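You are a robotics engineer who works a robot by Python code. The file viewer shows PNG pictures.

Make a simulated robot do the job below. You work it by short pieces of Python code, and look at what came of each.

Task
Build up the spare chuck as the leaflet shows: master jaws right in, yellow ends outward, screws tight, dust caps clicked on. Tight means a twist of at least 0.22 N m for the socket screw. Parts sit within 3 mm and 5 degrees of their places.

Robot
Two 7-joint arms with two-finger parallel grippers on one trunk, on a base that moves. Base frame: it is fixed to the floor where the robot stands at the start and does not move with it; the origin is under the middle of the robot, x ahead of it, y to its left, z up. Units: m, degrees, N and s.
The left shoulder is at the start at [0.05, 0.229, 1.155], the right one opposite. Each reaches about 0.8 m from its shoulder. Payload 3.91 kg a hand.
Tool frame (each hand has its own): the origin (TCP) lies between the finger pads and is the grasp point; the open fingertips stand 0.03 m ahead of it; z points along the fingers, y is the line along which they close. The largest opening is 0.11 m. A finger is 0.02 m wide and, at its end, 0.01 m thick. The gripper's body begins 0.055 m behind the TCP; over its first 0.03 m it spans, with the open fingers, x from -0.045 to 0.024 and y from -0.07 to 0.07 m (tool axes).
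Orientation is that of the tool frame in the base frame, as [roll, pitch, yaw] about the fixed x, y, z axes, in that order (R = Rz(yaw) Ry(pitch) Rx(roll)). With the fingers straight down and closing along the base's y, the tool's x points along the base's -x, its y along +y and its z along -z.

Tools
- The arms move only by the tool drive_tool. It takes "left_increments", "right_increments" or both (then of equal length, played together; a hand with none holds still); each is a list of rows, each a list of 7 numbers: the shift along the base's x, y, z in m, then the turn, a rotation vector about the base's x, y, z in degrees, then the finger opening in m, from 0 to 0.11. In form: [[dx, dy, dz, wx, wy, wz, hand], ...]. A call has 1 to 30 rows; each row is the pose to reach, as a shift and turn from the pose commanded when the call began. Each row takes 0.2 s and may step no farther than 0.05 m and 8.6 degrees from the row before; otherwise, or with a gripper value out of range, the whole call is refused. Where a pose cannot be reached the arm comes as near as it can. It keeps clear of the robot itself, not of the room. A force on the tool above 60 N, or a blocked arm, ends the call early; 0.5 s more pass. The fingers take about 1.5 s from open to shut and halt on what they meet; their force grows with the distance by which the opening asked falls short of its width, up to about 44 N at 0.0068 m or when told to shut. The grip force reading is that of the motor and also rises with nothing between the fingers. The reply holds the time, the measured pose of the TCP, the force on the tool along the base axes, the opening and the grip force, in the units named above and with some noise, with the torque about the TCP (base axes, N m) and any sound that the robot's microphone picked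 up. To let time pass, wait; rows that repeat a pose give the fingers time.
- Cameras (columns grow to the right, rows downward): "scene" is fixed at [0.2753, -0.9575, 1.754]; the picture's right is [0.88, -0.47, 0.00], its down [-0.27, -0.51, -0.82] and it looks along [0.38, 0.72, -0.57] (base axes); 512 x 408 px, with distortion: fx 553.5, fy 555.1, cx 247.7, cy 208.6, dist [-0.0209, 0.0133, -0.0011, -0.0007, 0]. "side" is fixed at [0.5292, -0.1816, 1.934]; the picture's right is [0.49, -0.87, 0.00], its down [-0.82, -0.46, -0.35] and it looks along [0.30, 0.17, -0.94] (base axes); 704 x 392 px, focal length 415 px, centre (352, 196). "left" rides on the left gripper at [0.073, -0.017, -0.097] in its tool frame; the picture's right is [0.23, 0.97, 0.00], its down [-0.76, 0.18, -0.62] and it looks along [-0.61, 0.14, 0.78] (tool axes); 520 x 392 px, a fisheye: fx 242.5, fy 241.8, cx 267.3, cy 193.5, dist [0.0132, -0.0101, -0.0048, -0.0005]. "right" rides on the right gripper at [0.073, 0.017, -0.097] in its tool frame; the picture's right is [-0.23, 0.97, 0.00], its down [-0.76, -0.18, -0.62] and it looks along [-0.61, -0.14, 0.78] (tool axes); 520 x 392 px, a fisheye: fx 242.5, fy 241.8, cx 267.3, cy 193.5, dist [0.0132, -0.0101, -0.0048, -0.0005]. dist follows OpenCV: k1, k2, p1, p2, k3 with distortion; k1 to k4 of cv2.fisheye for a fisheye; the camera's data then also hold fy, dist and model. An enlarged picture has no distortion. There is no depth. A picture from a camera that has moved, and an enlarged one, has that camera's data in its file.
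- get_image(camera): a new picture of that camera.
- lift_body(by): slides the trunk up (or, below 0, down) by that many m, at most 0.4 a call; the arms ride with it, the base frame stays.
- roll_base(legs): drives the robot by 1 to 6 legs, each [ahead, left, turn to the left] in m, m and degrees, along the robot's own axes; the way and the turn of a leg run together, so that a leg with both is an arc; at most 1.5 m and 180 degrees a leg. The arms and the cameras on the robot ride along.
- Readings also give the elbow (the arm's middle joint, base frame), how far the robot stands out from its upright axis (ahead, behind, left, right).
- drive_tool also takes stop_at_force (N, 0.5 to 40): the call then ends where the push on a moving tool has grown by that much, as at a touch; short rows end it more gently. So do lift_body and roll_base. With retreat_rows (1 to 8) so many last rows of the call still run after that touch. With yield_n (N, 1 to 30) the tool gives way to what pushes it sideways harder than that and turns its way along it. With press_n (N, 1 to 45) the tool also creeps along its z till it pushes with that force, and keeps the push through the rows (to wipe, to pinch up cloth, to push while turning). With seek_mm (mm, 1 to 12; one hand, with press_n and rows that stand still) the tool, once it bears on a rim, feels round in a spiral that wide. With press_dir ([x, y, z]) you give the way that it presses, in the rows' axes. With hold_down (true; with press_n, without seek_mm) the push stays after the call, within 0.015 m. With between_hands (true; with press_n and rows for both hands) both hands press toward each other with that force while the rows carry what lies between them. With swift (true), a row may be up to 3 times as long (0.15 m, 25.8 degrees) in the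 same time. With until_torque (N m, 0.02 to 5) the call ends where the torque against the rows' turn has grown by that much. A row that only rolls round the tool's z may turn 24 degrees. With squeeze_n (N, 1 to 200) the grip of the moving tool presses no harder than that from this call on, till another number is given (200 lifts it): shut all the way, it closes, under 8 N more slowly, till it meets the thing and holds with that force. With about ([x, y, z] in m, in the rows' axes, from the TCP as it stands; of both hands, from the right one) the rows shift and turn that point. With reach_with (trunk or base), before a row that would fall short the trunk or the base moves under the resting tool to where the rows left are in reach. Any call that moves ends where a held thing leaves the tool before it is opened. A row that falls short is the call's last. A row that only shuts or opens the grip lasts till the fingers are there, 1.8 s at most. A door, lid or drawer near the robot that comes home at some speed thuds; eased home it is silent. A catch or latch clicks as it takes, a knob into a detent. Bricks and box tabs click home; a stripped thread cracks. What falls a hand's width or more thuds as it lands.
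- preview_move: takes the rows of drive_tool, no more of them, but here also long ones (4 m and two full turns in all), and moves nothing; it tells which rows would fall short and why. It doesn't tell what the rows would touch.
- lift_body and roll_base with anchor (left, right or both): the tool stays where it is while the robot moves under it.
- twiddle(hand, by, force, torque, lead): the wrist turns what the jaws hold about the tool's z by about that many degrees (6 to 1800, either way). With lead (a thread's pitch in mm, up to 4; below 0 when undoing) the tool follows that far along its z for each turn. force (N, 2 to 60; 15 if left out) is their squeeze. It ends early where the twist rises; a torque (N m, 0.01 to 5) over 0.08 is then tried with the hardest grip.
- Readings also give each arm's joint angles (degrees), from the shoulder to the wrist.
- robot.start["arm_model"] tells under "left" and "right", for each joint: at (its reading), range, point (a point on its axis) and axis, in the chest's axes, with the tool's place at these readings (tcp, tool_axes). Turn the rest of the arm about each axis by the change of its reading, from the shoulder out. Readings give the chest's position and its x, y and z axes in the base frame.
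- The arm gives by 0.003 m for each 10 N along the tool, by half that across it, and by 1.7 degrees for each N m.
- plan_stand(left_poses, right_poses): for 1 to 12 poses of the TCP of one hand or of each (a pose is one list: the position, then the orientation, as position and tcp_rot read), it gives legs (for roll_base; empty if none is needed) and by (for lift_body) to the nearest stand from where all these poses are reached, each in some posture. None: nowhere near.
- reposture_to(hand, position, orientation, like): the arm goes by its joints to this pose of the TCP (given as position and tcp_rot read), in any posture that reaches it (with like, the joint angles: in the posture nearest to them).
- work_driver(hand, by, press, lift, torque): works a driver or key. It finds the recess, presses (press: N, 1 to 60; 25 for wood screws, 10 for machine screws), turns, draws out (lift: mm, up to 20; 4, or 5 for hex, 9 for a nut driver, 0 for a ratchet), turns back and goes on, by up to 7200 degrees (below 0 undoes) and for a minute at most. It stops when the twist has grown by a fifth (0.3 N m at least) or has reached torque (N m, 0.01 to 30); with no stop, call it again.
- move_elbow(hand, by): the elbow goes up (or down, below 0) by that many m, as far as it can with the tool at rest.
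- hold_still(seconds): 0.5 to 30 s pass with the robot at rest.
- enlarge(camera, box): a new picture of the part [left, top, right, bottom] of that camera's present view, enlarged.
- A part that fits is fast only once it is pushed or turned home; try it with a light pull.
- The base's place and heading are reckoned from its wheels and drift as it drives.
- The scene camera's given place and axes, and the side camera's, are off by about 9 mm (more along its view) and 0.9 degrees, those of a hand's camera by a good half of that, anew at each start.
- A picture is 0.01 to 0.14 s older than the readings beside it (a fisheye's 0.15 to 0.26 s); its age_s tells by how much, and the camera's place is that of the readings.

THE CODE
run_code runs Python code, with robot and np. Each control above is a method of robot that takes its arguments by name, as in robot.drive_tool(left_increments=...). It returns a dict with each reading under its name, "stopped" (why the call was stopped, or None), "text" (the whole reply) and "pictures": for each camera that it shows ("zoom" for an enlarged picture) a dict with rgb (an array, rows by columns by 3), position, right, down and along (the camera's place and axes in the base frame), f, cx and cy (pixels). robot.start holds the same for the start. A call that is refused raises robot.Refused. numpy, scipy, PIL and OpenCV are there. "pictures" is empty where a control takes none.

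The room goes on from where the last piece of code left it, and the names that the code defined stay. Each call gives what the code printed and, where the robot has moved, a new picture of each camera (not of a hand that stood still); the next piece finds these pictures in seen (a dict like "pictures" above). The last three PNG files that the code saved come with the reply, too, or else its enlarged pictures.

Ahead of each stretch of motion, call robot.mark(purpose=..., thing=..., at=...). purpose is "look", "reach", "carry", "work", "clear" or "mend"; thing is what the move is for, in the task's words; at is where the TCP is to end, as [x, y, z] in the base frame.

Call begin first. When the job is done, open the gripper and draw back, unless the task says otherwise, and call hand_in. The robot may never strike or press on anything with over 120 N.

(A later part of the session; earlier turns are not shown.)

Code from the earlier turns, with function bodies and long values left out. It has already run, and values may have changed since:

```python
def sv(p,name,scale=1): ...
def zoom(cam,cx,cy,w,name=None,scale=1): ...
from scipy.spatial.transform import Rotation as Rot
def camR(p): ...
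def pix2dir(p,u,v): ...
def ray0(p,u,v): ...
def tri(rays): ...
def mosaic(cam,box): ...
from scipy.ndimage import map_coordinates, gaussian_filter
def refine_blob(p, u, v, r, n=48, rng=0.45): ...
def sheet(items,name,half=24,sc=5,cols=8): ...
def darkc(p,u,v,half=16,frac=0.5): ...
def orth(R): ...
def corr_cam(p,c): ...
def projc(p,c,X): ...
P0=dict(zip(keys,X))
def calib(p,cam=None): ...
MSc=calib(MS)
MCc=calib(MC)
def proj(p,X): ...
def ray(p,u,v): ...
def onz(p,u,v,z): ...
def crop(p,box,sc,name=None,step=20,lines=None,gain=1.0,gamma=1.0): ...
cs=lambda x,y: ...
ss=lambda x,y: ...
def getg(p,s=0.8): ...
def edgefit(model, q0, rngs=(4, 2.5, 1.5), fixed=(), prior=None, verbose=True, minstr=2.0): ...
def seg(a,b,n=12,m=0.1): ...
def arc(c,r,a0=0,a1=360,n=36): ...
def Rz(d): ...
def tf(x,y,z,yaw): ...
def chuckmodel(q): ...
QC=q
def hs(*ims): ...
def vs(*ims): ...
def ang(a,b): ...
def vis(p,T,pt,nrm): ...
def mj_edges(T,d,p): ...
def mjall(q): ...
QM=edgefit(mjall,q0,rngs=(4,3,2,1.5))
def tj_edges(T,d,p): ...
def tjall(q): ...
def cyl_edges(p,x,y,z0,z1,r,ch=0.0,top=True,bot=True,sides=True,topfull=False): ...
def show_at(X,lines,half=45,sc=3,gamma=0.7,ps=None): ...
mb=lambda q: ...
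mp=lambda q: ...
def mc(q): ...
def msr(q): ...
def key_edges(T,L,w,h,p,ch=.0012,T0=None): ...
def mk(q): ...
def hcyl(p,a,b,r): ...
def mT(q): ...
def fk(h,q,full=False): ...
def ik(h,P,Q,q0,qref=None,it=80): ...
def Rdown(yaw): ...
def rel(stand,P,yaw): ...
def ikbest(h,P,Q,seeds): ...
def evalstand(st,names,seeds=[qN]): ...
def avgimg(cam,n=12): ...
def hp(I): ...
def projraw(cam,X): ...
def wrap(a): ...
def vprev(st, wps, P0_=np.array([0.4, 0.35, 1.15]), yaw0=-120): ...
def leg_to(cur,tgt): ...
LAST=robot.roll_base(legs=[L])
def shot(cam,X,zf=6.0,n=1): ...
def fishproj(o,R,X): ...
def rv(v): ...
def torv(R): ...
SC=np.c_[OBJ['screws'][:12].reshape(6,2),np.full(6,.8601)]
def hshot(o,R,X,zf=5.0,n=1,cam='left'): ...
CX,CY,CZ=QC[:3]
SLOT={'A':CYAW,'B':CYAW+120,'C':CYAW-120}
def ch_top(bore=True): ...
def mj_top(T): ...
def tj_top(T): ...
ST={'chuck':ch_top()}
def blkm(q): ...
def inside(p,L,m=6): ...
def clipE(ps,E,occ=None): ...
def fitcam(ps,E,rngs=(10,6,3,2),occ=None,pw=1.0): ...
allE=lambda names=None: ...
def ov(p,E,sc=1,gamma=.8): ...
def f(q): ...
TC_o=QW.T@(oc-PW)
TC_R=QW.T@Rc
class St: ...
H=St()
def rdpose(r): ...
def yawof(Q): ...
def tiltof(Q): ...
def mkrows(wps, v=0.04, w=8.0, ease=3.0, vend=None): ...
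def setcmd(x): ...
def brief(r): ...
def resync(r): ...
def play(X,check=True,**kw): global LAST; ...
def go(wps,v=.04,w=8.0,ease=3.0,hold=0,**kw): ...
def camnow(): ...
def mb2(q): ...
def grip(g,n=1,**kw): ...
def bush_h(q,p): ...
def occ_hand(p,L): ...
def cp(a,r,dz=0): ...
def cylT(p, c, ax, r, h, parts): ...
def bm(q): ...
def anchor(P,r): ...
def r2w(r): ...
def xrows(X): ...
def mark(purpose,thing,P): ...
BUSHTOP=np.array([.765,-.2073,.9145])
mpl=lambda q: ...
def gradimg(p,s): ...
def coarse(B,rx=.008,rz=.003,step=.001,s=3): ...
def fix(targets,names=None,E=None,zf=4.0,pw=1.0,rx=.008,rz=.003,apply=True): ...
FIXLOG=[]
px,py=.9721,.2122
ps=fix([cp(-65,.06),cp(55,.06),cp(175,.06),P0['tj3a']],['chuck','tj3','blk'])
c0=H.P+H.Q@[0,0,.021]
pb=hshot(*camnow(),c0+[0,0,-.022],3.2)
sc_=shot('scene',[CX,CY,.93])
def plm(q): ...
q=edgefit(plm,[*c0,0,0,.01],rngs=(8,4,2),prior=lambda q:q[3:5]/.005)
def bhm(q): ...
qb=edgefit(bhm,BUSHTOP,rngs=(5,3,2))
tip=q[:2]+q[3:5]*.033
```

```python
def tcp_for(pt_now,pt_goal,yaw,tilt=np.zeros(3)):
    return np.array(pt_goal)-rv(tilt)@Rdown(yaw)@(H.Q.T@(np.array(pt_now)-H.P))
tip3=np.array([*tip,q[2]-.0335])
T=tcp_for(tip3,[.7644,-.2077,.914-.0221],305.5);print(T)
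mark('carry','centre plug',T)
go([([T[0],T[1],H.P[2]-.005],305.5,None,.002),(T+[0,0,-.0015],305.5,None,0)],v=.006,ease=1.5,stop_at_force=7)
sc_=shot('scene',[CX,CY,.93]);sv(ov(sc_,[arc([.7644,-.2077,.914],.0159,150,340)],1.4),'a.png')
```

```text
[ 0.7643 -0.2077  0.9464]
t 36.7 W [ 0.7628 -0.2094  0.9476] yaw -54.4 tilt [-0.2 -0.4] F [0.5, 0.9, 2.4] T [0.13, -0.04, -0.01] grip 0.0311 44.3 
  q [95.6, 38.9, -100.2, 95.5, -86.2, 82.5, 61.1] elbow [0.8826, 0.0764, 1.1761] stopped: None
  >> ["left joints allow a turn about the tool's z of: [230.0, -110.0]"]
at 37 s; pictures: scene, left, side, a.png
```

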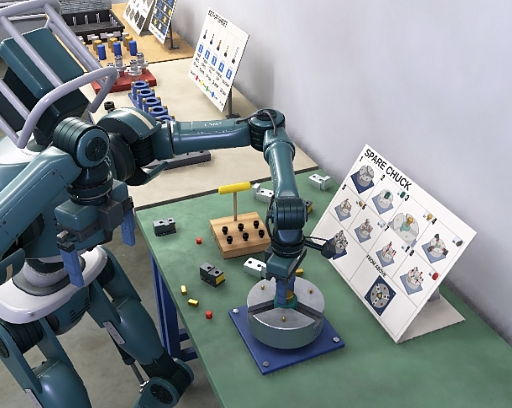

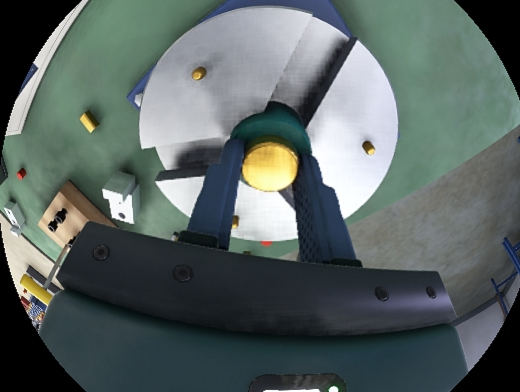

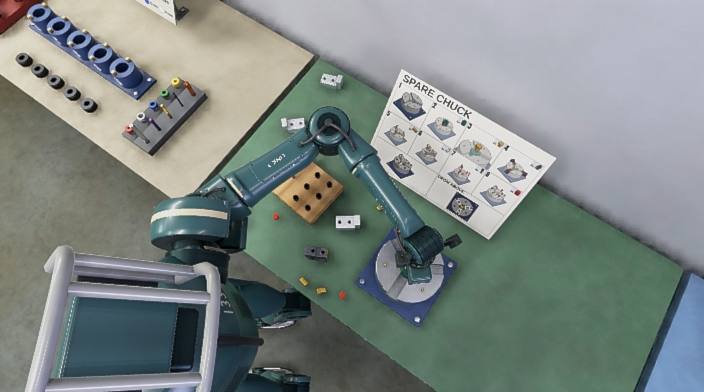

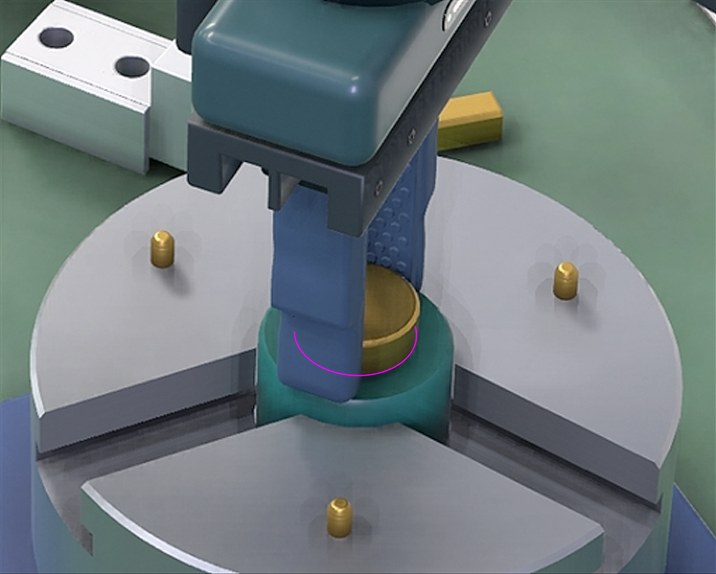

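```python
def release(g,up=.002,thing=None):
    x=np.r_[H.P+[0,0,up],H.yaw,g,torv(H.Q@Rdown(H.yaw).T)];play(np.array([x]),check=False);H.held=[];H.gm=None
def mjT(i): return tf(QM[3*i-3],QM[3*i-2],QM[9],np.degrees(QM[3*i-1]))
def mjyaw(i): return np.degrees(QM[3*i-1])
mark('clear','centre plug',[CX,CY,1.0]);release(.044)
Tg=mjT(1)([.006,0,.0205]);y1=mjyaw(1)+360
mark('reach','master jaw',Tg)
go([([CX,CY,1.0],None,.046,.04),([Tg[0]-.02,Tg[1]-.02,1.0],y1,.046,.06),(Tg+[0,0,.06],y1,.046,.02),(Tg+[0,0,.024],y1,.046,0)])
ST['chuck']=ch_top(bore=False)
ps=fix([P0['mj1a'],P0['tj2b'],P0['tj1a'],SC[0]],['mj1','tj2','tj1','blk'])
sv(hs(*[ov(z,allE(),.7) for z in ps]),'a.png')
```

```text
t 37.4 W [ 0.7627 -0.2095  0.9476] yaw -54.2 tilt [-0.1 -0.3] F [-0.4, -0.3, 0.4] T [0.02, -0.03, 0.03] grip 0.0435 0.0 
  q [95.6, 38.8, -100.2, 95.5, -86.2, 82.6, 61.1] elbow [0.8826, 0.0764, 1.1761] stopped: None
  >> ["left joints allow a turn about the tool's z of: [230.0, -110.0]"]
t 41.6 W [1.0589 0.1836 0.8913] yaw -57.4 tilt [-0.6 -0.5] F [-0.1, 0.4, 0.4] T [0.0, 0.0, 0.01] grip 0.0457 0.1 
  q [96.1, 99.7, -107.5, 86.0, -89.5, 78.5, -11.6] elbow [0.8387, 0.3872, 1.1477] stopped: None
  >> ["left joints allow a turn about the tool's z of: [160.0, -180.0]"]
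n 237 / 249 med 0.21 inl 0.86
n 222 / 249 med 0.16 inl 0.94
fix: P [1.058  0.1848 0.8906] moved mm [-0.41  1.52 -0.62] yaw -57.46 tilt [-0.44  0.08]
at 42 s; pictures: scene, left, side, a.png
```

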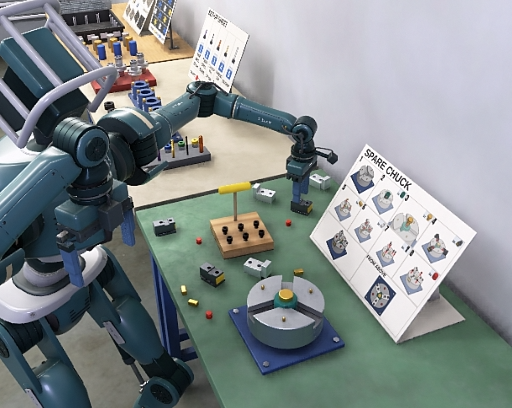

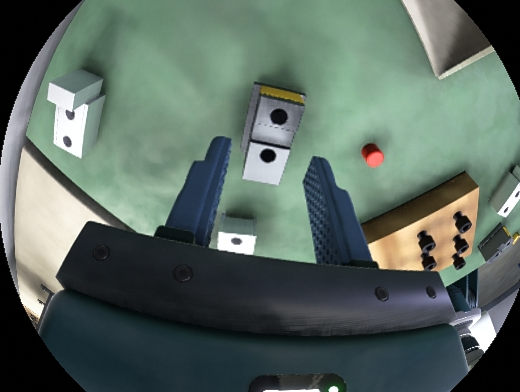

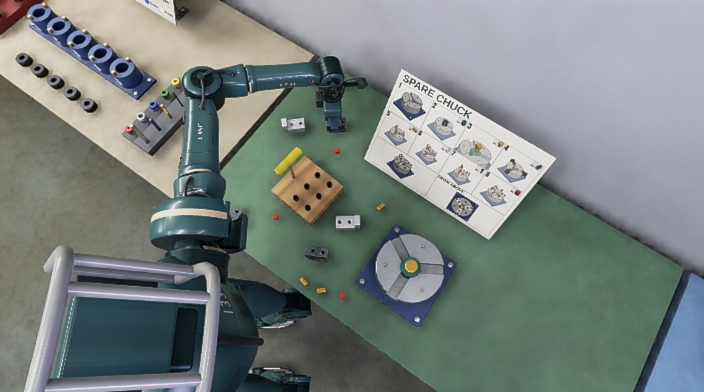

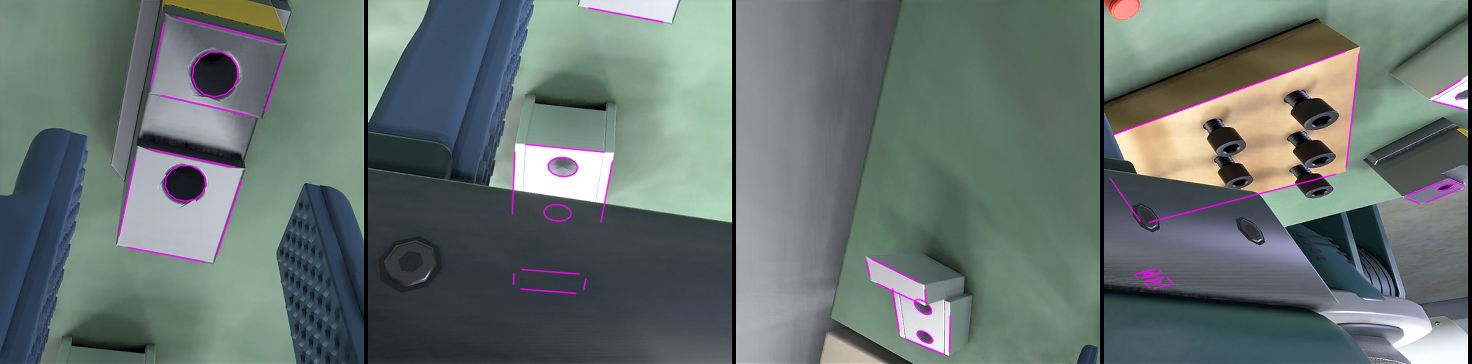

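```python
go([(Tg+[0,0,.014],y1,.044,.004),(Tg,y1,.038,0)],v=.015)
grip(0.0);H.gm=LAST['left_grip_width'];MJ_T0=(H.Q.T@(mjT(1)([0,0,0])-H.P));del ST['mj1']
ZMJ=CZ-QC[8]+.0334   # top of a seated master jaw
def slotT(s,r,z,lat=0): return tf(CX,CY,0,SLOT[s])([r,lat,z])
yC=SLOT['C']+360
Th_=slotT('C',.121,ZMJ+.0205+.002)
mark('carry','master jaw',Th_)
go([(Tg+[0,0,.09],None,None,.04),([1.0,.09,1.0],None,None,.06),([Th_[0]+.003,Th_[1]-.004,1.0],yC,None,.04),(Th_,yC,None,0)],v=.035)
H.held=[([-.028,-.018,.020],[.032,.018,.055])]
sc_=shot('scene',slotT('C',.095,.905));sv(crop(sc_,(0,0,512,408),1.6,step=0),'a.png')
```

```text
t 43.4 W [1.0582 0.1833 0.8659] yaw -57.3 tilt [-0.1 -0.3] F [-0.4, 0.6, 0.3] T [0.0, 0.02, -0.04] grip 0.0379 0.1 
  q [93.7, 98.4, -110.3, 85.2, -88.8, 73.3, -11.2] elbow [0.8486, 0.3812, 1.146] stopped: None
  >> ["left joints allow a turn about the tool's z of: [160.0, -180.0]"]
t 44.0 W [1.0583 0.1833 0.866 ] yaw -57.3 tilt [-0.1 -0.3] F [-1.0, 0.6, 0.8] T [-0.04, -0.07, 0.01] grip 0.0256 43.7 
  q [93.7, 98.3, -110.3, 85.2, -88.8, 73.3, -11.2] elbow [0.8486, 0.3812, 1.146] stopped: None
  >> ["left joints allow a turn about the tool's z of: [160.0, -180.0]"]
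t 49.2 W [ 0.8157 -0.3186  0.9383] yaw -65.0 tilt [-0.  -0.4] F [-0.4, 0.1, -3.3] T [-0.02, 0.0, -0.02] grip 0.0256 43.9 
  q [91.8, 19.1, -98.9, 53.8, -83.7, 83.8, 28.7] elbow [0.8207, -0.0149, 1.1606] stopped: None
  >> ["left joints allow a turn about the tool's z of: [200.0, -140.0]"]
at 49 s; pictures: scene, left, side, a.png
```

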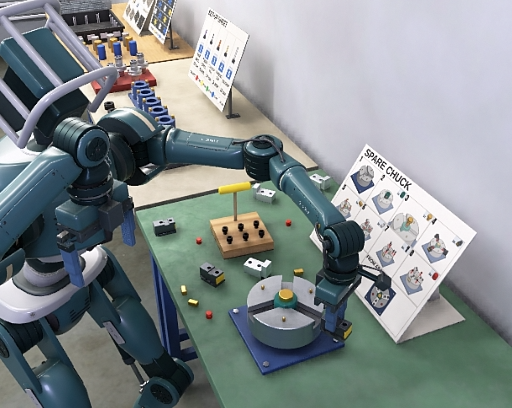

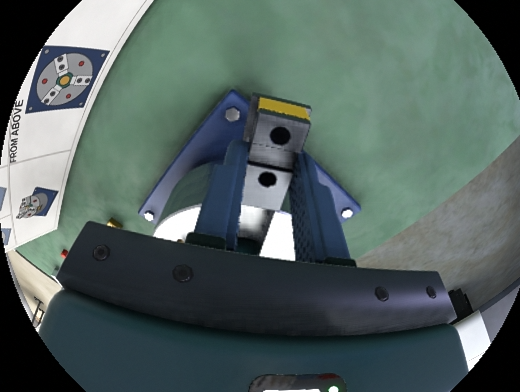

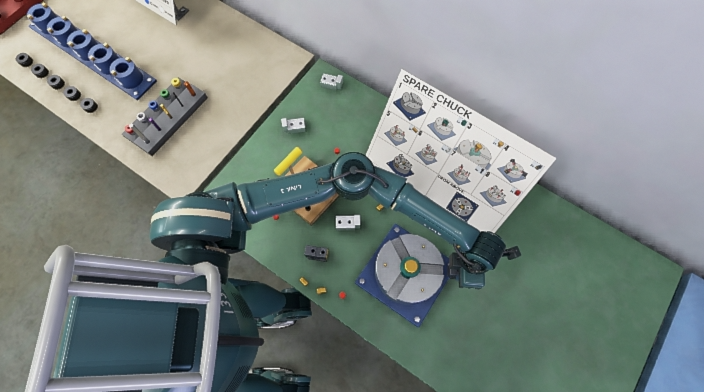

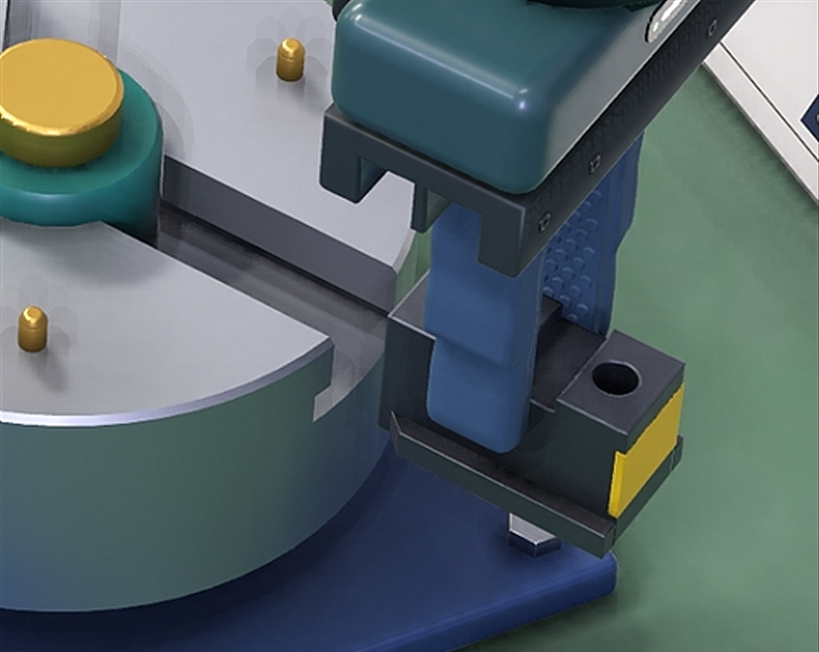

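```python
def hexE(x,y,z,a,r): 
    c=[np.array([x+r*np.cos(a+k*np.pi/3),y+r*np.sin(a+k*np.pi/3),z]) for k in range(7)];return [seg(c[k],c[k+1],4,.2) for k in range(6)]
B4=P0['B1']+P0['B2']-P0['B3'];BB=[P0['B1'],P0['B2'],P0['B3'],B4]
def bom(q): return [(p,e) for i in range(4) for p in ((MSc,MCc) if i<3 else (MSc,)) for e in hexE(q[2*i],q[2*i+1],q[8],q[9],q[10])]
qq=edgefit(bom,[*np.array(BB)[:,:2].ravel(),.8295,np.radians(-5.1),.007],rngs=(3,2,1.5));print(qq,np.degrees(qq[9]))
ST['bolts']=[e for i in range(4) for e in hexE(qq[2*i],qq[2*i+1],qq[8],qq[9],qq[10])]
def rim(q): return [(p,arc([CX,CY,CZ-q[0]],q[1],a+15,a+105,30)) for p in (MSc,) for a in SLOT.values()]
def rim_in(q): return [(p,arc([CX,CY,CZ],q[0],a+15,a+105,30)) for p in (MSc,MCc) for a in SLOT.values()]
qr=edgefit(rim_in,[.0837],rngs=(1.5,1));print(qr);RIN=qr[0]
def boxocc(o,X,lo,hi):
    d=X-o;t0=(np.array(lo)-o)/d;t1=(np.array(hi)-o)/d;a=np.minimum(t0,t1).max(1);b=np.maximum(t0,t1).min(1);return (a<b)&(a<1-1e-9)&(b>0)
def occ_chuck(p,L):
    # chuck body as three sectors; sampled along the sight line
    out=np.zeros(len(L),bool);d=p['o']-L;d/=np.linalg.norm(d,axis=1)[:,None]
    for t in np.arange(.0015,.2,.0015):
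        X=L+d*t;x=X[:,0]-CX;y=X[:,1]-CY;r=np.hypot(x,y);ins=(r<.0855)&(X[:,2]<CZ-.0003)&(X[:,2]>.835)
        for a in SLOT.values():
            c,s=np.cos(np.radians(a)),np.sin(np.radians(a));ins&=~((x*c+y*s>0)&(abs(-x*s+y*c)<.0134)&(X[:,2]>CZ-.0225))
        out|=ins|((r<.025)&(X[:,2]<.9137)&(X[:,2]>.86))|((r<.016)&(X[:,2]<.925)&(X[:,2]>.86))
        if (X[:,2]>.93).all(): break
    return out
def box_edges(lo,hi,n=8):
    E=[]
    for ax in range(3):
        a,b=[k for k in range(3) if k!=ax]
        for u in (lo[a],hi[a]):
            for v in (lo[b],hi[b]):
                p0=np.zeros(3);p1=np.zeros(3);p0[ax]=lo[ax];p1[ax]=hi[ax];p0[a]=p1[a]=u;p0[b]=p1[b]=v;E.append(seg(p0,p1,n))
    return E
xn,xt,w_,H_,s0,s1,sd,wf,hf,rh,ph=-.0217,.0368,.0258,.0336,.0069,.0200,.0041,.0354,.0064,.0049,.02705
MJE=[]
for sg in (1,-1):
    y=sg*w_/2;MJE+=[seg([xn,y,0],[s0,y,0],10),seg([s1,y,0],[xt,y,0],8),seg([xn,y,0],[xn,y,-H_],12),seg([s0,y,-sd],[s1,y,-sd],5,.2),seg([xn+.010,sg*wf/2,-H_],[xt,sg*wf/2,-H_],16),seg([xn+.010,sg*wf/2,-H_+hf],[xt,sg*wf/2,-H_+hf],16),seg([xt,sg*wf/2,-H_],[xt,sg*wf/2,-H_+hf],4,.2),seg([xt,y,0],[xt,y,-.006],4,.2)]
MJE+=[seg([x,-w_/2,0],[x,w_/2,0],10) for x in (xn,xt,s0,s1)]+[seg([xt,-wf/2,-H_],[xt,wf/2,-H_],10),seg([xn,-w_/2,-H_],[xn,w_/2,-H_],10),arc([0,0,0],rh,n=18),arc([ph,0,0],rh,n=18)]
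MJB=[([xn,-w_/2,-H_],[s0,w_/2,0]),([s1,-w_/2,-H_],[xt,w_/2,0]),([xn,-w_/2,-H_],[xt,w_/2,-sd]),([xn+.008,-wf/2,-H_],[xt,wf/2,-H_+hf])]
def part_vis(ps,E,Bx,Pp,Rp,extra=None):
    out=[];sv_=H.held;H.held=[]
    for p in ps:
        o=(p['o']-Pp)@Rp
        def occ(p,L):
            X=(L-Pp)@Rp;m=occ_hand(p,L)|occ_chuck(p,L)
            for lo,hi in Bx: m|=boxocc(o,X,np.array(lo)+.0002,np.array(hi)-.0002)
            if extra: m|=extra(p,L)
            return m
        out+=[(p,(L-Pp)@Rp) for _,L in clipE([p],[e@Rp.T+Pp for e in E],occ)]
    H.held=sv_;return out
def fitpart(ps,E,Bx,Pp,Rp,rngs=((10,6,3),(3,2,1.5)),pw=1.0,rx=.004,rz=.002,rotw=.02,extra=None):
    if rx:
        V=part_vis(ps,E,Bx,Pp,Rp,extra);Pp=Pp+coarse([(p,L@Rp.T+Pp) for p,L in V],rx,rz,.0005 if rx<=.004 else .001,2)
    for rg in rngs:
        V=part_vis(ps,E,Bx,Pp,Rp,extra)
        q=edgefit(lambda q:[(p,L@(rv(q[3:])@Rp).T+Pp+q[:3]) for p,L in V],np.zeros(6),rngs=rg,prior=lambda q:pw*np.r_[q[:3]/.003,q[3:]/rotw]);Pp=Pp+q[:3];Rp=rv(q[3:])@Rp
    return Pp,Rp,[(p,L@Rp.T+Pp) for p,L in V]
_occ1=occ_hand
def fixocc(p,L): return _occ1(p,L)|occ_chuck(p,L)
def fix(targets,names=None,E=None,zf=4.0,pw=1.0,rx=.008,rz=.003,apply=True,occ=None):
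    occ=occ or fixocc
    o,R=camnow();ps=[hshot(o,R,X,zf) for X in targets];E=E or allE(names)
    P0_,Q0_=H.P.copy(),H.Q.copy()
    d=coarse(clipE(ps,E,occ),rx,rz);H.P=H.P-d
    for p in ps: p['o']=o-d
    for rg in ((8,5,3),(3,2,1.5)):
        o,R,q=fitcam(ps,E,rngs=rg,occ=occ,pw=pw);H.Q=R@TC_R.T;H.P=o-H.Q@TC_o
    print('fix: P',H.P,'moved mm',((H.P-P0_)*1000).round(2),'yaw %.2f'%yawof(H.Q),'tilt',tiltof(H.Q).round(2))
    H.Pm,H.Qm=H.P.copy(),H.Q.copy()
    if apply: H.yaw=H.yaw+wrap(yawof(H.Q)-H.yaw);anchor(H.P,LAST);FIXLOG.append((rdpose(LAST),H.P.copy(),H.Q.copy()))
    else: H.P,H.Q=P0_,Q0_
    return ps
ST['floorarc']=[arc([CX,CY,CZ-QC[8]],QC[4],a-8,a+8,10) for a in SLOT.values()]
ps=fix([BB[1],BB[2],BB[3],cp(-65,.07)],['chuck','bolts','floorarc'],zf=5)
def inslot(s,Pp,Rp):
    Rs=Rz(SLOT[s]);d=Rs.T@(Pp-[CX,CY,ZMJ]);e=Rot.from_matrix(Rs.T@Rp).as_euler('xyz',degrees=True);print('in slot frame mm',(d*1000).round(2),'roll,pitch,yaw',e.round(2));return d,e
FLIP=np.diag([1,-1,-1.])
Pp=H.P+H.Q@MJ_T0;Rp=H.Q@FLIP;inslot('C',Pp,Rp)
pj=hshot(*camnow(),Pp+Rp@[.012,0,-.005],4);sc_=shot('scene',Pp);sd_=shot('side',Pp)
Pp,Rp,V=fitpart([pj,sc_],MJE,MJB,Pp,Rp);inslot('C',Pp,Rp)
sv(vs(hs(*[ov(z,allE(),.7) for z in ps]),hs(ov(pj,[L for p,L in V if p is pj],1.2),ov(sc_,[L for p,L in V if p is sc_],1.6))),'a.png')
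```

```text
n 168 / 168 med 0.13 inl 1.0
[ 0.6875 -0.1152  0.8419 -0.3001  0.6723 -0.2849  0.8571 -0.1305  0.8298 -0.0934  0.0069] -5.352349956455127
n 148 / 180 med 0.22 inl 0.99
[0.0836]
n 73 / 73 med 0.14 inl 0.96
n 73 / 73 med 0.13 inl 0.96
fix: P [ 0.8171 -0.3194  0.9394] moved mm [ 1.44 -1.92  0.36] yaw -65.08 tilt [ 0.12 -0.11]
in slot frame mm [117.4    0.52   2.35] roll,pitch,yaw [ 0.07 -0.15  0.08]
n 260 / 269 med 0.66 inl 0.65
n 225 / 269 med 0.5 inl 0.8
in slot frame mm [117.35   0.42   2.47] roll,pitch,yaw [ 0.98 -0.71 -0.26]
at 49 s; pictures: a.png
```

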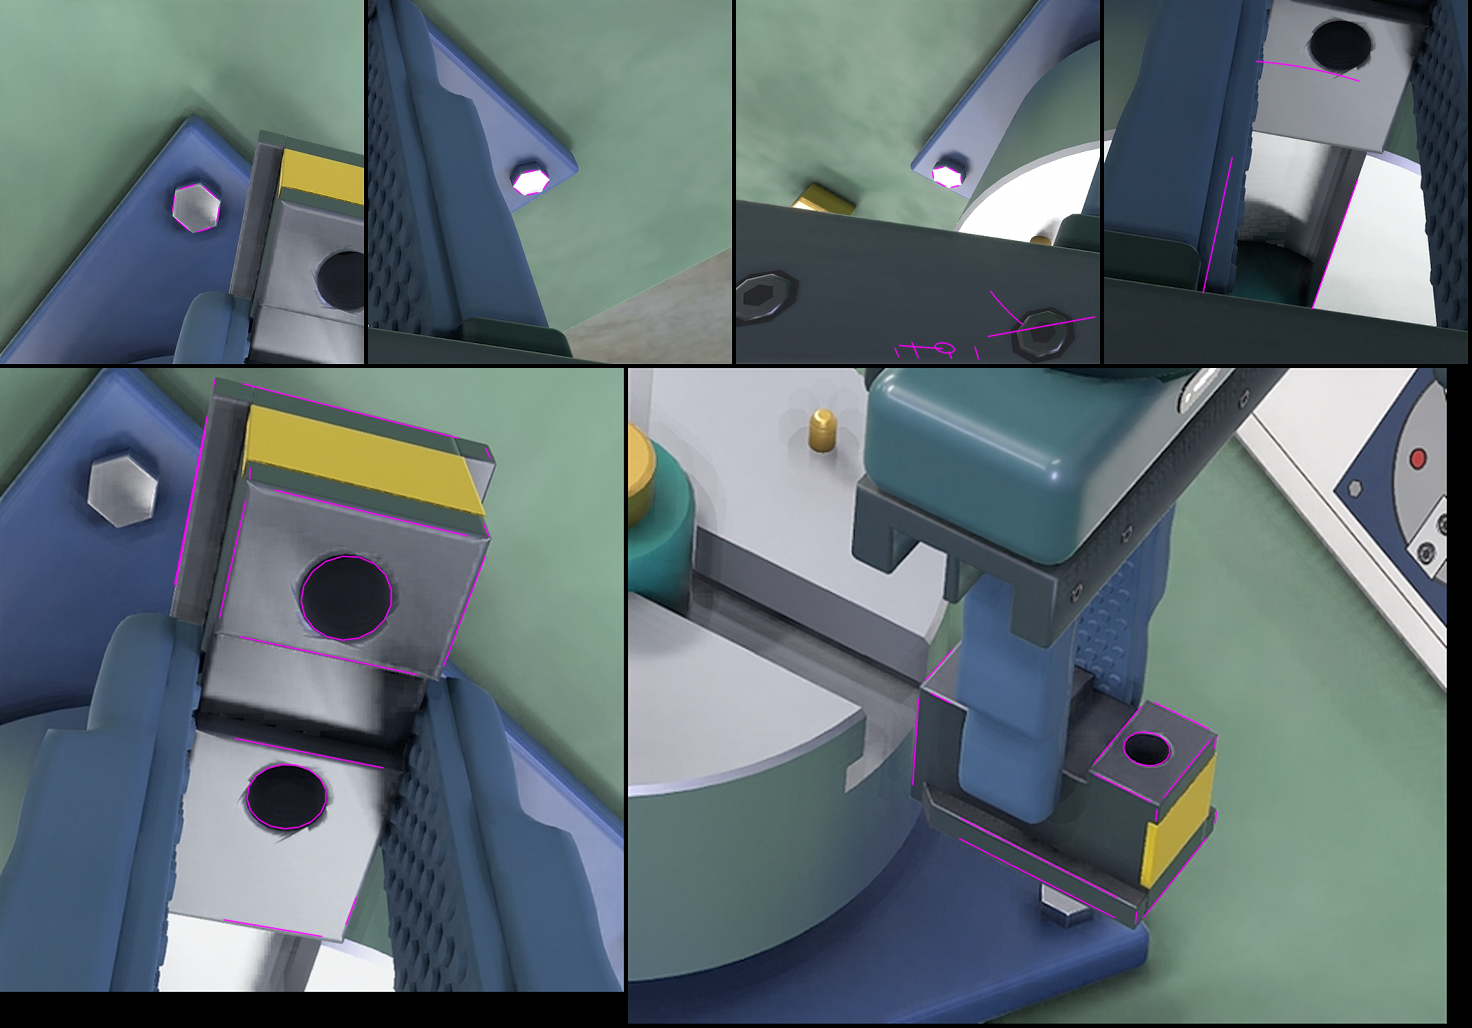

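```python
Pp0=H.P+H.Q@MJ_T0;Rp0=H.Q@FLIP
sc_=shot('scene',Pp,n=3);sd_=shot('side',Pp,n=2)
P2,R2,V2=fitpart([sc_],MJE,MJB,Pp0,Rp0,rngs=((3,2,1.5),),rx=0,rotw=.003,pw=3);inslot('C',P2,R2)
V0=[(p,L@Rp0.T+Pp0) for p,L in part_vis([sc_,pj,sd_],MJE,MJB,Pp0,Rp0)]
u,v=proj(sc_,Pp0+Rp0@[.008,0,-.017])[0]
sv(hs(crop(sc_,(u-110,v-100,u+110,v+100),4,step=0,gamma=.55,lines=[L for p,L in V0 if p is sc_]),crop(pj,(130,0,440,520),1.55,step=0,gamma=.6,lines=[L for p,L in V0 if p is pj])),'a.png')
```

```text
n 127 / 133 med 0.26 inl 0.85
in slot frame mm [117.58   0.18   2.61] roll,pitch,yaw [-0.14 -0.6   0.08]
at 49 s; pictures: a.png
```

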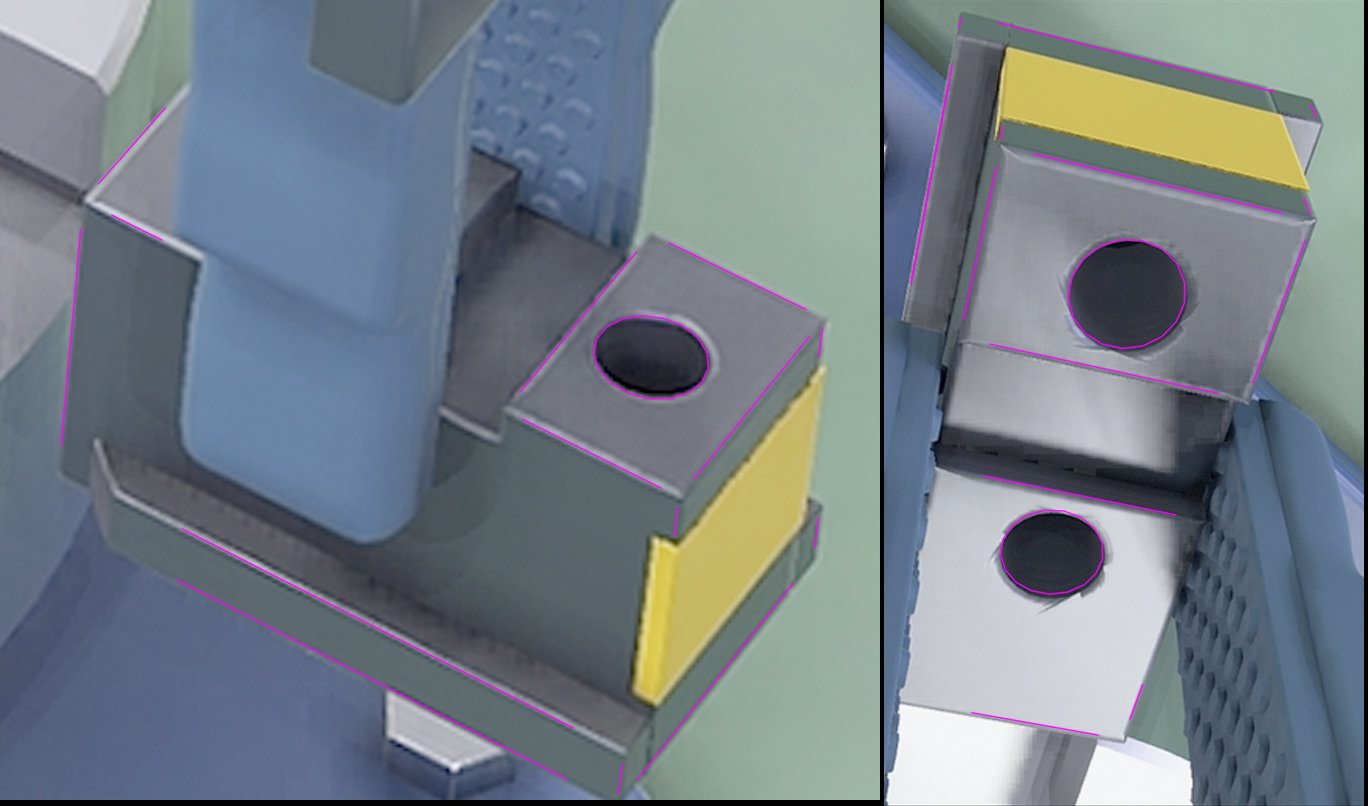

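```python
def slide_in(s,Pp,yaw,zc=.0006,F=9,rend=.0445):
    T1=tcp_for(Pp,slotT(s,.1115,ZMJ+zc),yaw);T2=tcp_for(Pp,slotT(s,rend,ZMJ+zc*.5),yaw)
    mark('work','master jaw',T2)
    return go([(T1,yaw,None,.001),(T2,yaw,None,0)],v=.005,ease=1.5,stop_at_force=F)
Pp=Pp0+Rz(SLOT['C'])@[0,-.0001,.0001]
r=slide_in('C',Pp,yC);print(r['text'].split('\n')[-8:])
sc_=shot('scene',slotT('C',.06,.91));sv(crop(sc_,(0,0,512,408),1.6,step=0),'a.png')
```

```text
t 51.5 W [ 0.8046 -0.2942  0.9388] yaw -65.3 tilt [ 0.  -0.5] F [1.2, -3.6, -4.4] T [-0.04, -0.03, -0.06] grip 0.0256 43.9 
  q [92.5, 24.8, -99.2, 65.9, -84.8, 82.9, 34.8] elbow [0.8435, 0.0089, 1.1639] stopped: stopped in row 9 (left hand): the force on the tool changed by as much as was asked; the commanded pose now lies on the row's line, as far along as the tool got
  >> ["left joints allow a turn about the tool's z of: [200.0, -140.0]", "stopped in row 9 (left hand): the force on the tool changed by as much as was asked; the commanded pose now lies on the row's line, as far along as the tool got"]
['right_elbow: [0.1558, -0.3264, 1.2707]', "left joints allow a turn about the tool's z of: [200.0, -140.0]", 'trunk travel left (down, up): [-0.375, 0.128]', 'robot x, y, heading: [0.3776, 0.1168, -58.3]', 'stands out: [0.682, 0.295, 0.409, 0.489]', 'chest position: [0.3752, 0.1179, 1.1546]', 'chest axes: [[0.5258, -0.8506, -0.0008], [0.8506, 0.5258, -0.0001], [0.0005, -0.0006, 1.0]]', "stopped in row 9 (left hand): the force on the tool changed by as much as was asked; the commanded pose now lies on the row's line, as far along as the tool got"]
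at 52 s; pictures: scene, left, side, a.png
```

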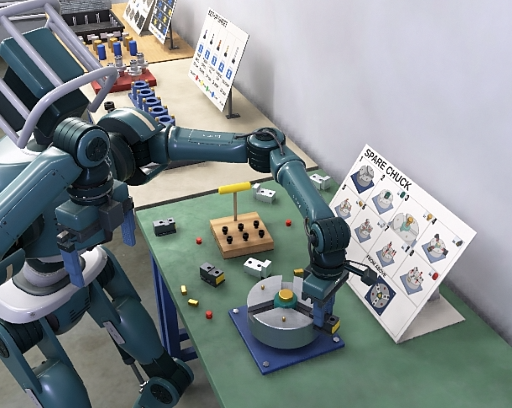

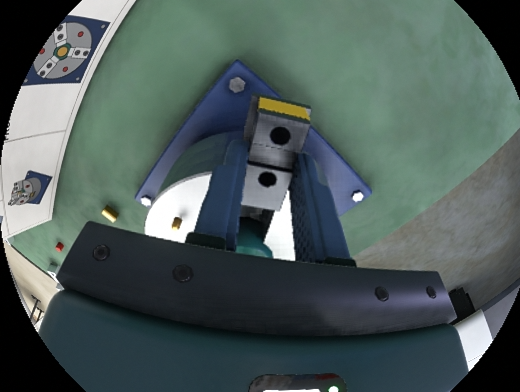

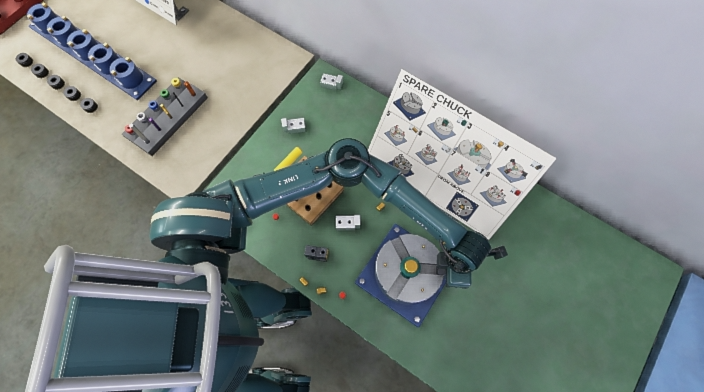

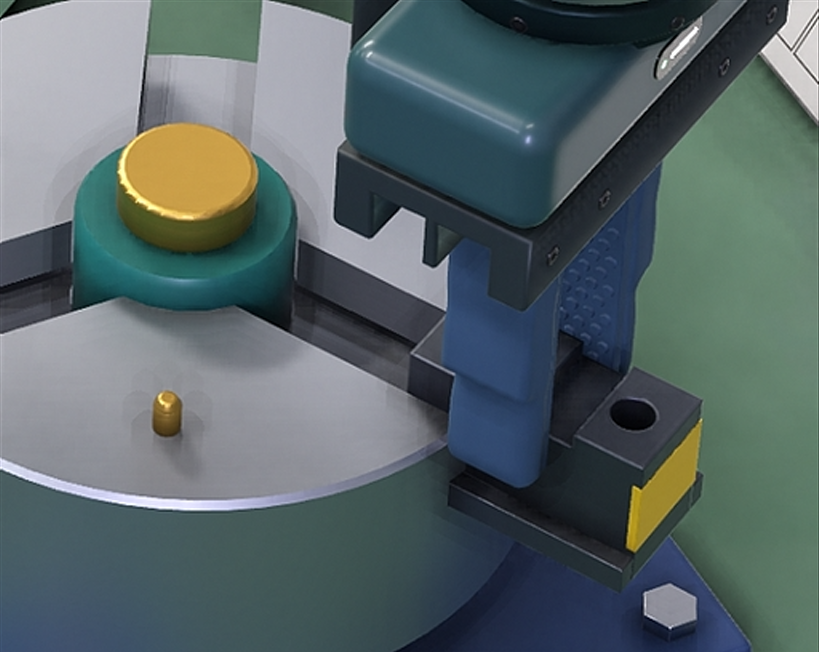

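```python
Pcmd=H.P.copy();off_keep=H.off.copy()
ps=fix([BB[1],BB[2],BB[3],cp(-65,.05)],['chuck','bolts'],zf=5)
Pp=H.P+H.Q@MJ_T0;Rp=H.Q@FLIP;inslot('C',Pp,Rp)
pj=hshot(*camnow(),Pp+Rp@[.012,0,-.005],4);sc_=shot('scene',Pp,n=2)
P2,R2,V2=fitpart([sc_,pj],MJE,MJB,Pp,Rp,rngs=((4,3,2),(2,1.5)),rx=0,rotw=.01);inslot('C',P2,R2)
def fingerE(g=None):
    g=(g or H.gm or H.g)/2;return [L@H.Q.T+H.P for s in (1,-1) for L in box_edges([-.01,min(s*g,s*(g+.01)),.0],[.01,max(s*g,s*(g+.01)),.03],2)]
u,v=proj(sc_,Pp+Rp@[.0,0,-.017])[0]
sv(hs(crop(sc_,(u-100,v-90,u+110,v+90),3.5,step=0,gamma=.55),crop(sc_,(u-100,v-90,u+110,v+90),3.5,step=0,gamma=.55,lines=[L for p,L in V2 if p is sc_]+fingerE())),'a.png')
```

```text
n 80 / 80 med 0.24 inl 0.76
n 79 / 79 med 0.25 inl 0.8
fix: P [ 0.8045 -0.2944  0.9371] moved mm [-0.1  -0.19 -1.74] yaw -65.24 tilt [ 0.2  -0.15]
in slot frame mm [89.47 -0.37 -0.  ] roll,pitch,yaw [ 0.12 -0.22 -0.07]
n 230 / 255 med 0.49 inl 0.71
n 222 / 256 med 0.45 inl 0.76
in slot frame mm [89.49 -0.36  0.36] roll,pitch,yaw [ 0.66 -0.72 -0.17]
at 52 s; pictures: a.png
```

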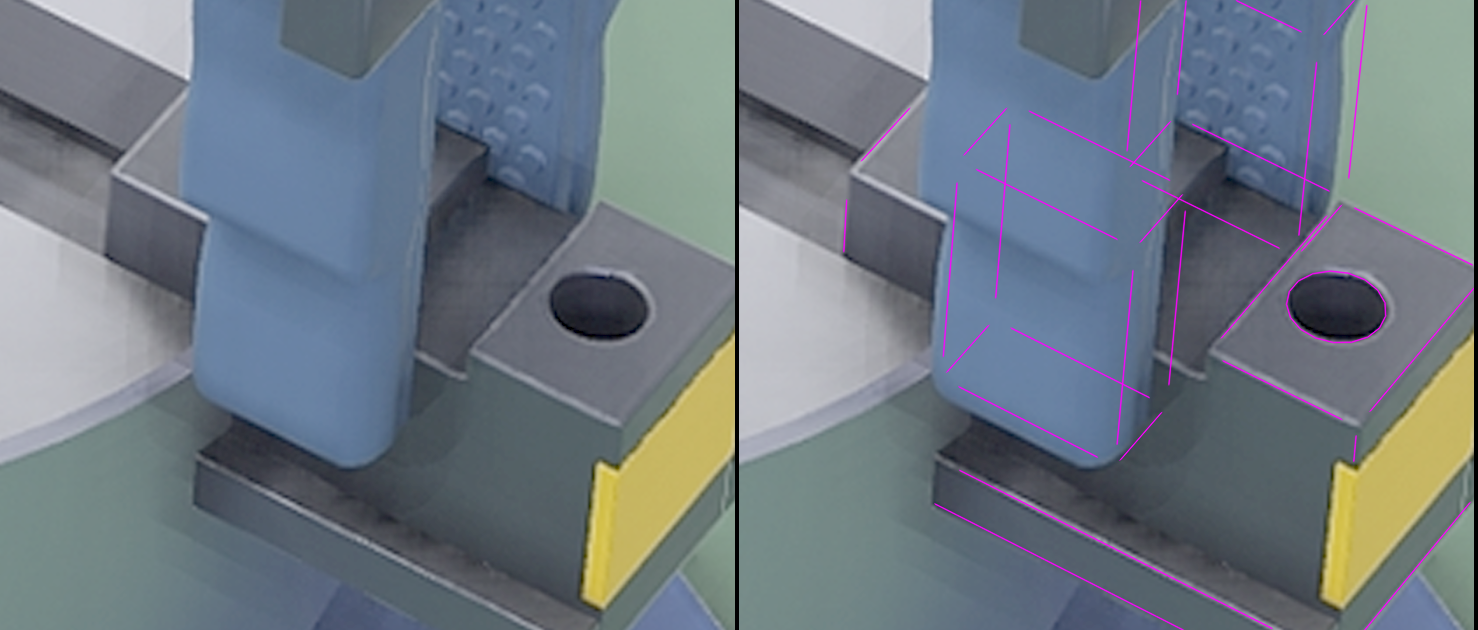

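```python
TIP=.0327
Pp=H.P+H.Q@MJ_T0
T0=tcp_for(Pp,slotT('C',.0895,ZMJ+.0014),yC);T2=tcp_for(Pp,slotT('C',.0445,ZMJ+.0014),yC);print(H.P,T0,T2)
mark('work','master jaw',T2)
r=go([(T0,yC,None,0),(T2,yC,None,0)],v=.005,ease=1.5,stop_at_force=10)
sc_=shot('scene',slotT('C',.06,.91));sv(crop(sc_,(0,0,512,408),1.6,step=0),'a.png')
```

```text
[ 0.8045 -0.2944  0.9371] [ 0.8049 -0.2943  0.9385] [ 0.786  -0.2535  0.9385]
t 52.8 W [ 0.8049 -0.2942  0.9361] yaw -65.3 tilt [-0.2 -1. ] F [1.7, -4.6, -4.2] T [-0.11, -0.09, -0.02] grip 0.0256 44.0 
  q [92.5, 25.3, -99.0, 66.5, -84.8, 82.6, 34.9] elbow [0.8429, 0.0103, 1.1648] stopped: stopped in row 4 (left hand): the force on the tool changed by as much as was asked; the commanded pose now lies on the row's line, as far along as the tool got
  >> ["left joints allow a turn about the tool's z of: [200.0, -140.0]", "stopped in row 4 (left hand): the force on the tool changed by as much as was asked; the commanded pose now lies on the row's line, as far along as the tool got"]
at 53 s; pictures: scene, side, a.png
```

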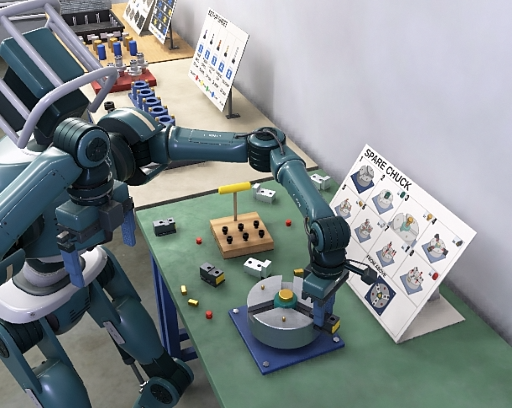

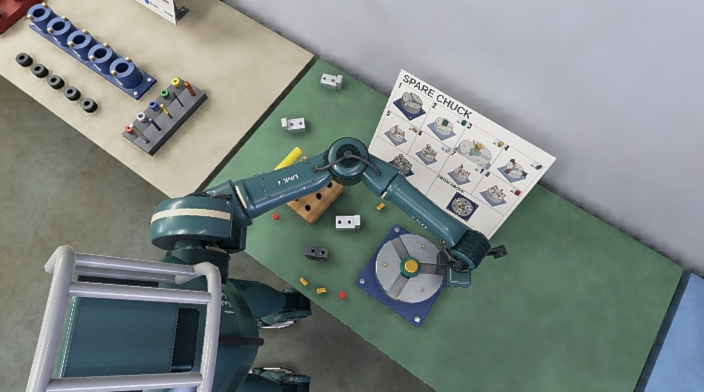

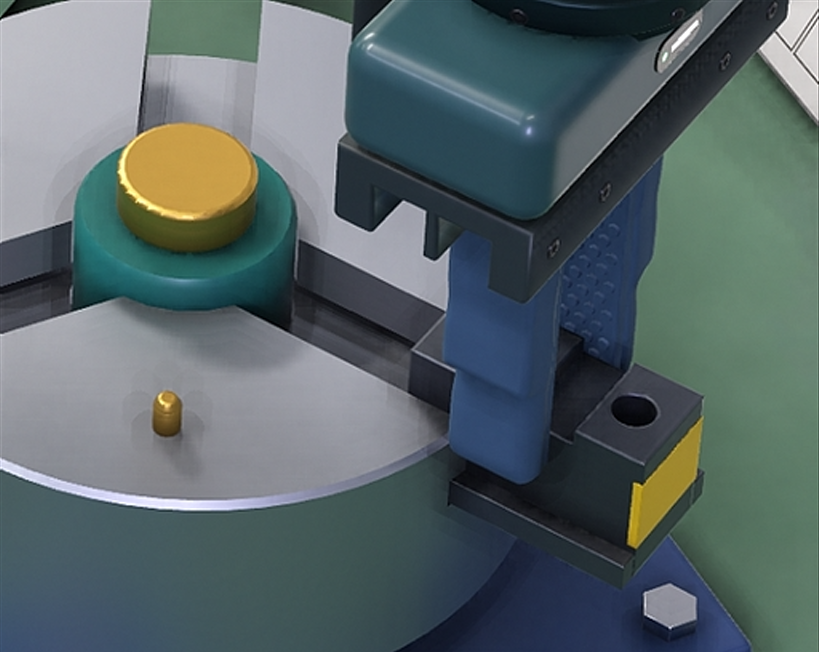

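```python
H.P=T0.copy()
ps=fix([BB[1],BB[2],BB[3],cp(-65,.05)],['chuck','bolts'],zf=5)
Pp=H.P+H.Q@MJ_T0;Rp=H.Q@FLIP;inslot('C',Pp,Rp)
pj=hshot(*camnow(),Pp+Rp@[.012,0,-.005],4);sc_=shot('scene',Pp,n=2)
P2,R2,V2=fitpart([sc_,pj],MJE,MJB,Pp,Rp,rngs=((4,3,2),(2,1.5)),rx=0,rotw=.01);inslot('C',P2,R2)
u,v=proj(sc_,Pp+Rp@[.0,0,-.017])[0]
sd_=shot('side',Pp,n=2);u2,v2=proj(sd_,Pp+Rp@[-.01,0,-.01])[0]
rz=robot.get_image(camera='right')['pictures']['right']
pr=robot.enlarge(camera='right',box=[390,130,470,190])['pictures']['zoom']
sv(vs(hs(crop(sc_,(u-100,v-90,u+110,v+90),3.5,step=0,gamma=.55),crop(sd_,(u2-90,v2-90,u2+90,v2+90),3.5,step=0,gamma=.55)),hs(rz['rgb'],crop(pr,(0,0,520,520),1.3,step=0,gamma=.7))),'a.png')
```

```text
n 80 / 80 med 0.26 inl 0.79
n 80 / 80 med 0.25 inl 0.8
fix: P [ 0.8049 -0.2939  0.9378] moved mm [-0.02  0.4  -0.63] yaw -65.28 tilt [ 0.04 -0.66]
in slot frame mm [89.35  0.08  0.7 ] roll,pitch,yaw [-0.24 -0.62 -0.11]
n 230 / 256 med 0.45 inl 0.72
n 215 / 257 med 0.36 inl 0.79
in slot frame mm [89.35  0.09  1.05] roll,pitch,yaw [ 0.4  -1.11 -0.34]
at 53 s; pictures: a.png
```

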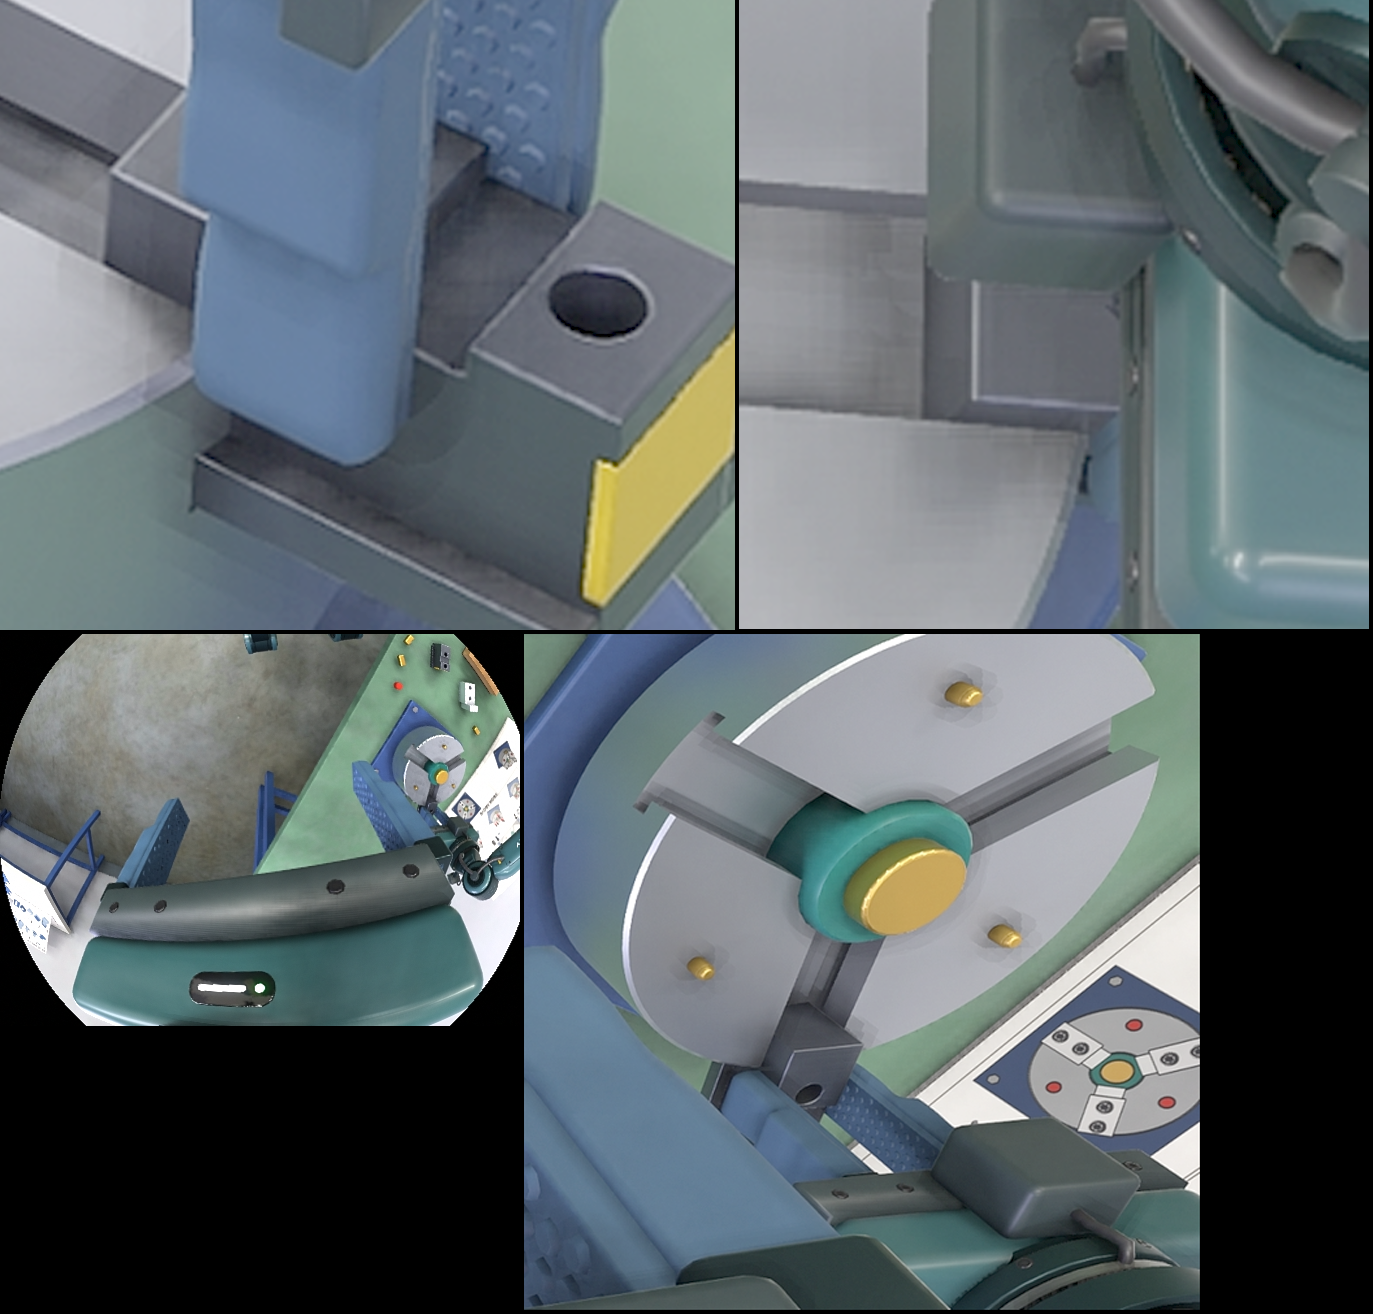

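```python
H.P[2]=.9385;H.Q=Rdown(yC);H.yaw=yC
ur=slotT('C',1,0)-slotT('C',0,0)
T0=H.P+ur*.0025+[0,0,.0005];T2=T2.copy();T2[2]=.939
mark('mend','master jaw',T0)
X=np.vstack([mkrows([(T0,yC,None,0)],v=.005,ease=1)]);X=np.vstack([X,X[-1:]]);play(X)
mark('work','master jaw',T2)
r=go([(T2,yC,None,0)],v=.005,ease=1.5,stop_at_force=10)
sc_=shot('scene',slotT('C',.06,.91));sv(crop(sc_,(0,0,512,408),1.6,step=0),'a.png')
```

```text
t 53.4 W [ 0.805  -0.2943  0.9377] yaw -65.3 tilt [-0.3 -0.3] F [-0.5, -1.3, -7.8] T [-0.01, -0.06, -0.01] grip 0.0256 44.1 
  q [92.4, 24.7, -99.0, 65.3, -84.4, 83.3, 34.3] elbow [0.8439, 0.0079, 1.1638] stopped: None
  >> ["left joints allow a turn about the tool's z of: [200.0, -140.0]"]
t 54.6 W [ 0.8049 -0.2941  0.9379] yaw -65.1 tilt [-0.  -0.7] F [2.0, -2.3, -7.1] T [-0.11, -0.02, -0.03] grip 0.0256 44.0 
  q [92.4, 25.0, -99.0, 66.1, -84.9, 82.9, 34.9] elbow [0.8422, 0.0104, 1.1623] stopped: stopped in row 3 (left hand): the force on the tool changed by as much as was asked; the commanded pose now lies on the row's line, as far along as the tool got
  >> ["left joints allow a turn about the tool's z of: [200.0, -140.0]", "stopped in row 3 (left hand): the force on the tool changed by as much as was asked; the commanded pose now lies on the row's line, as far along as the tool got"]
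at 55 s; pictures: scene, side, a.png
```

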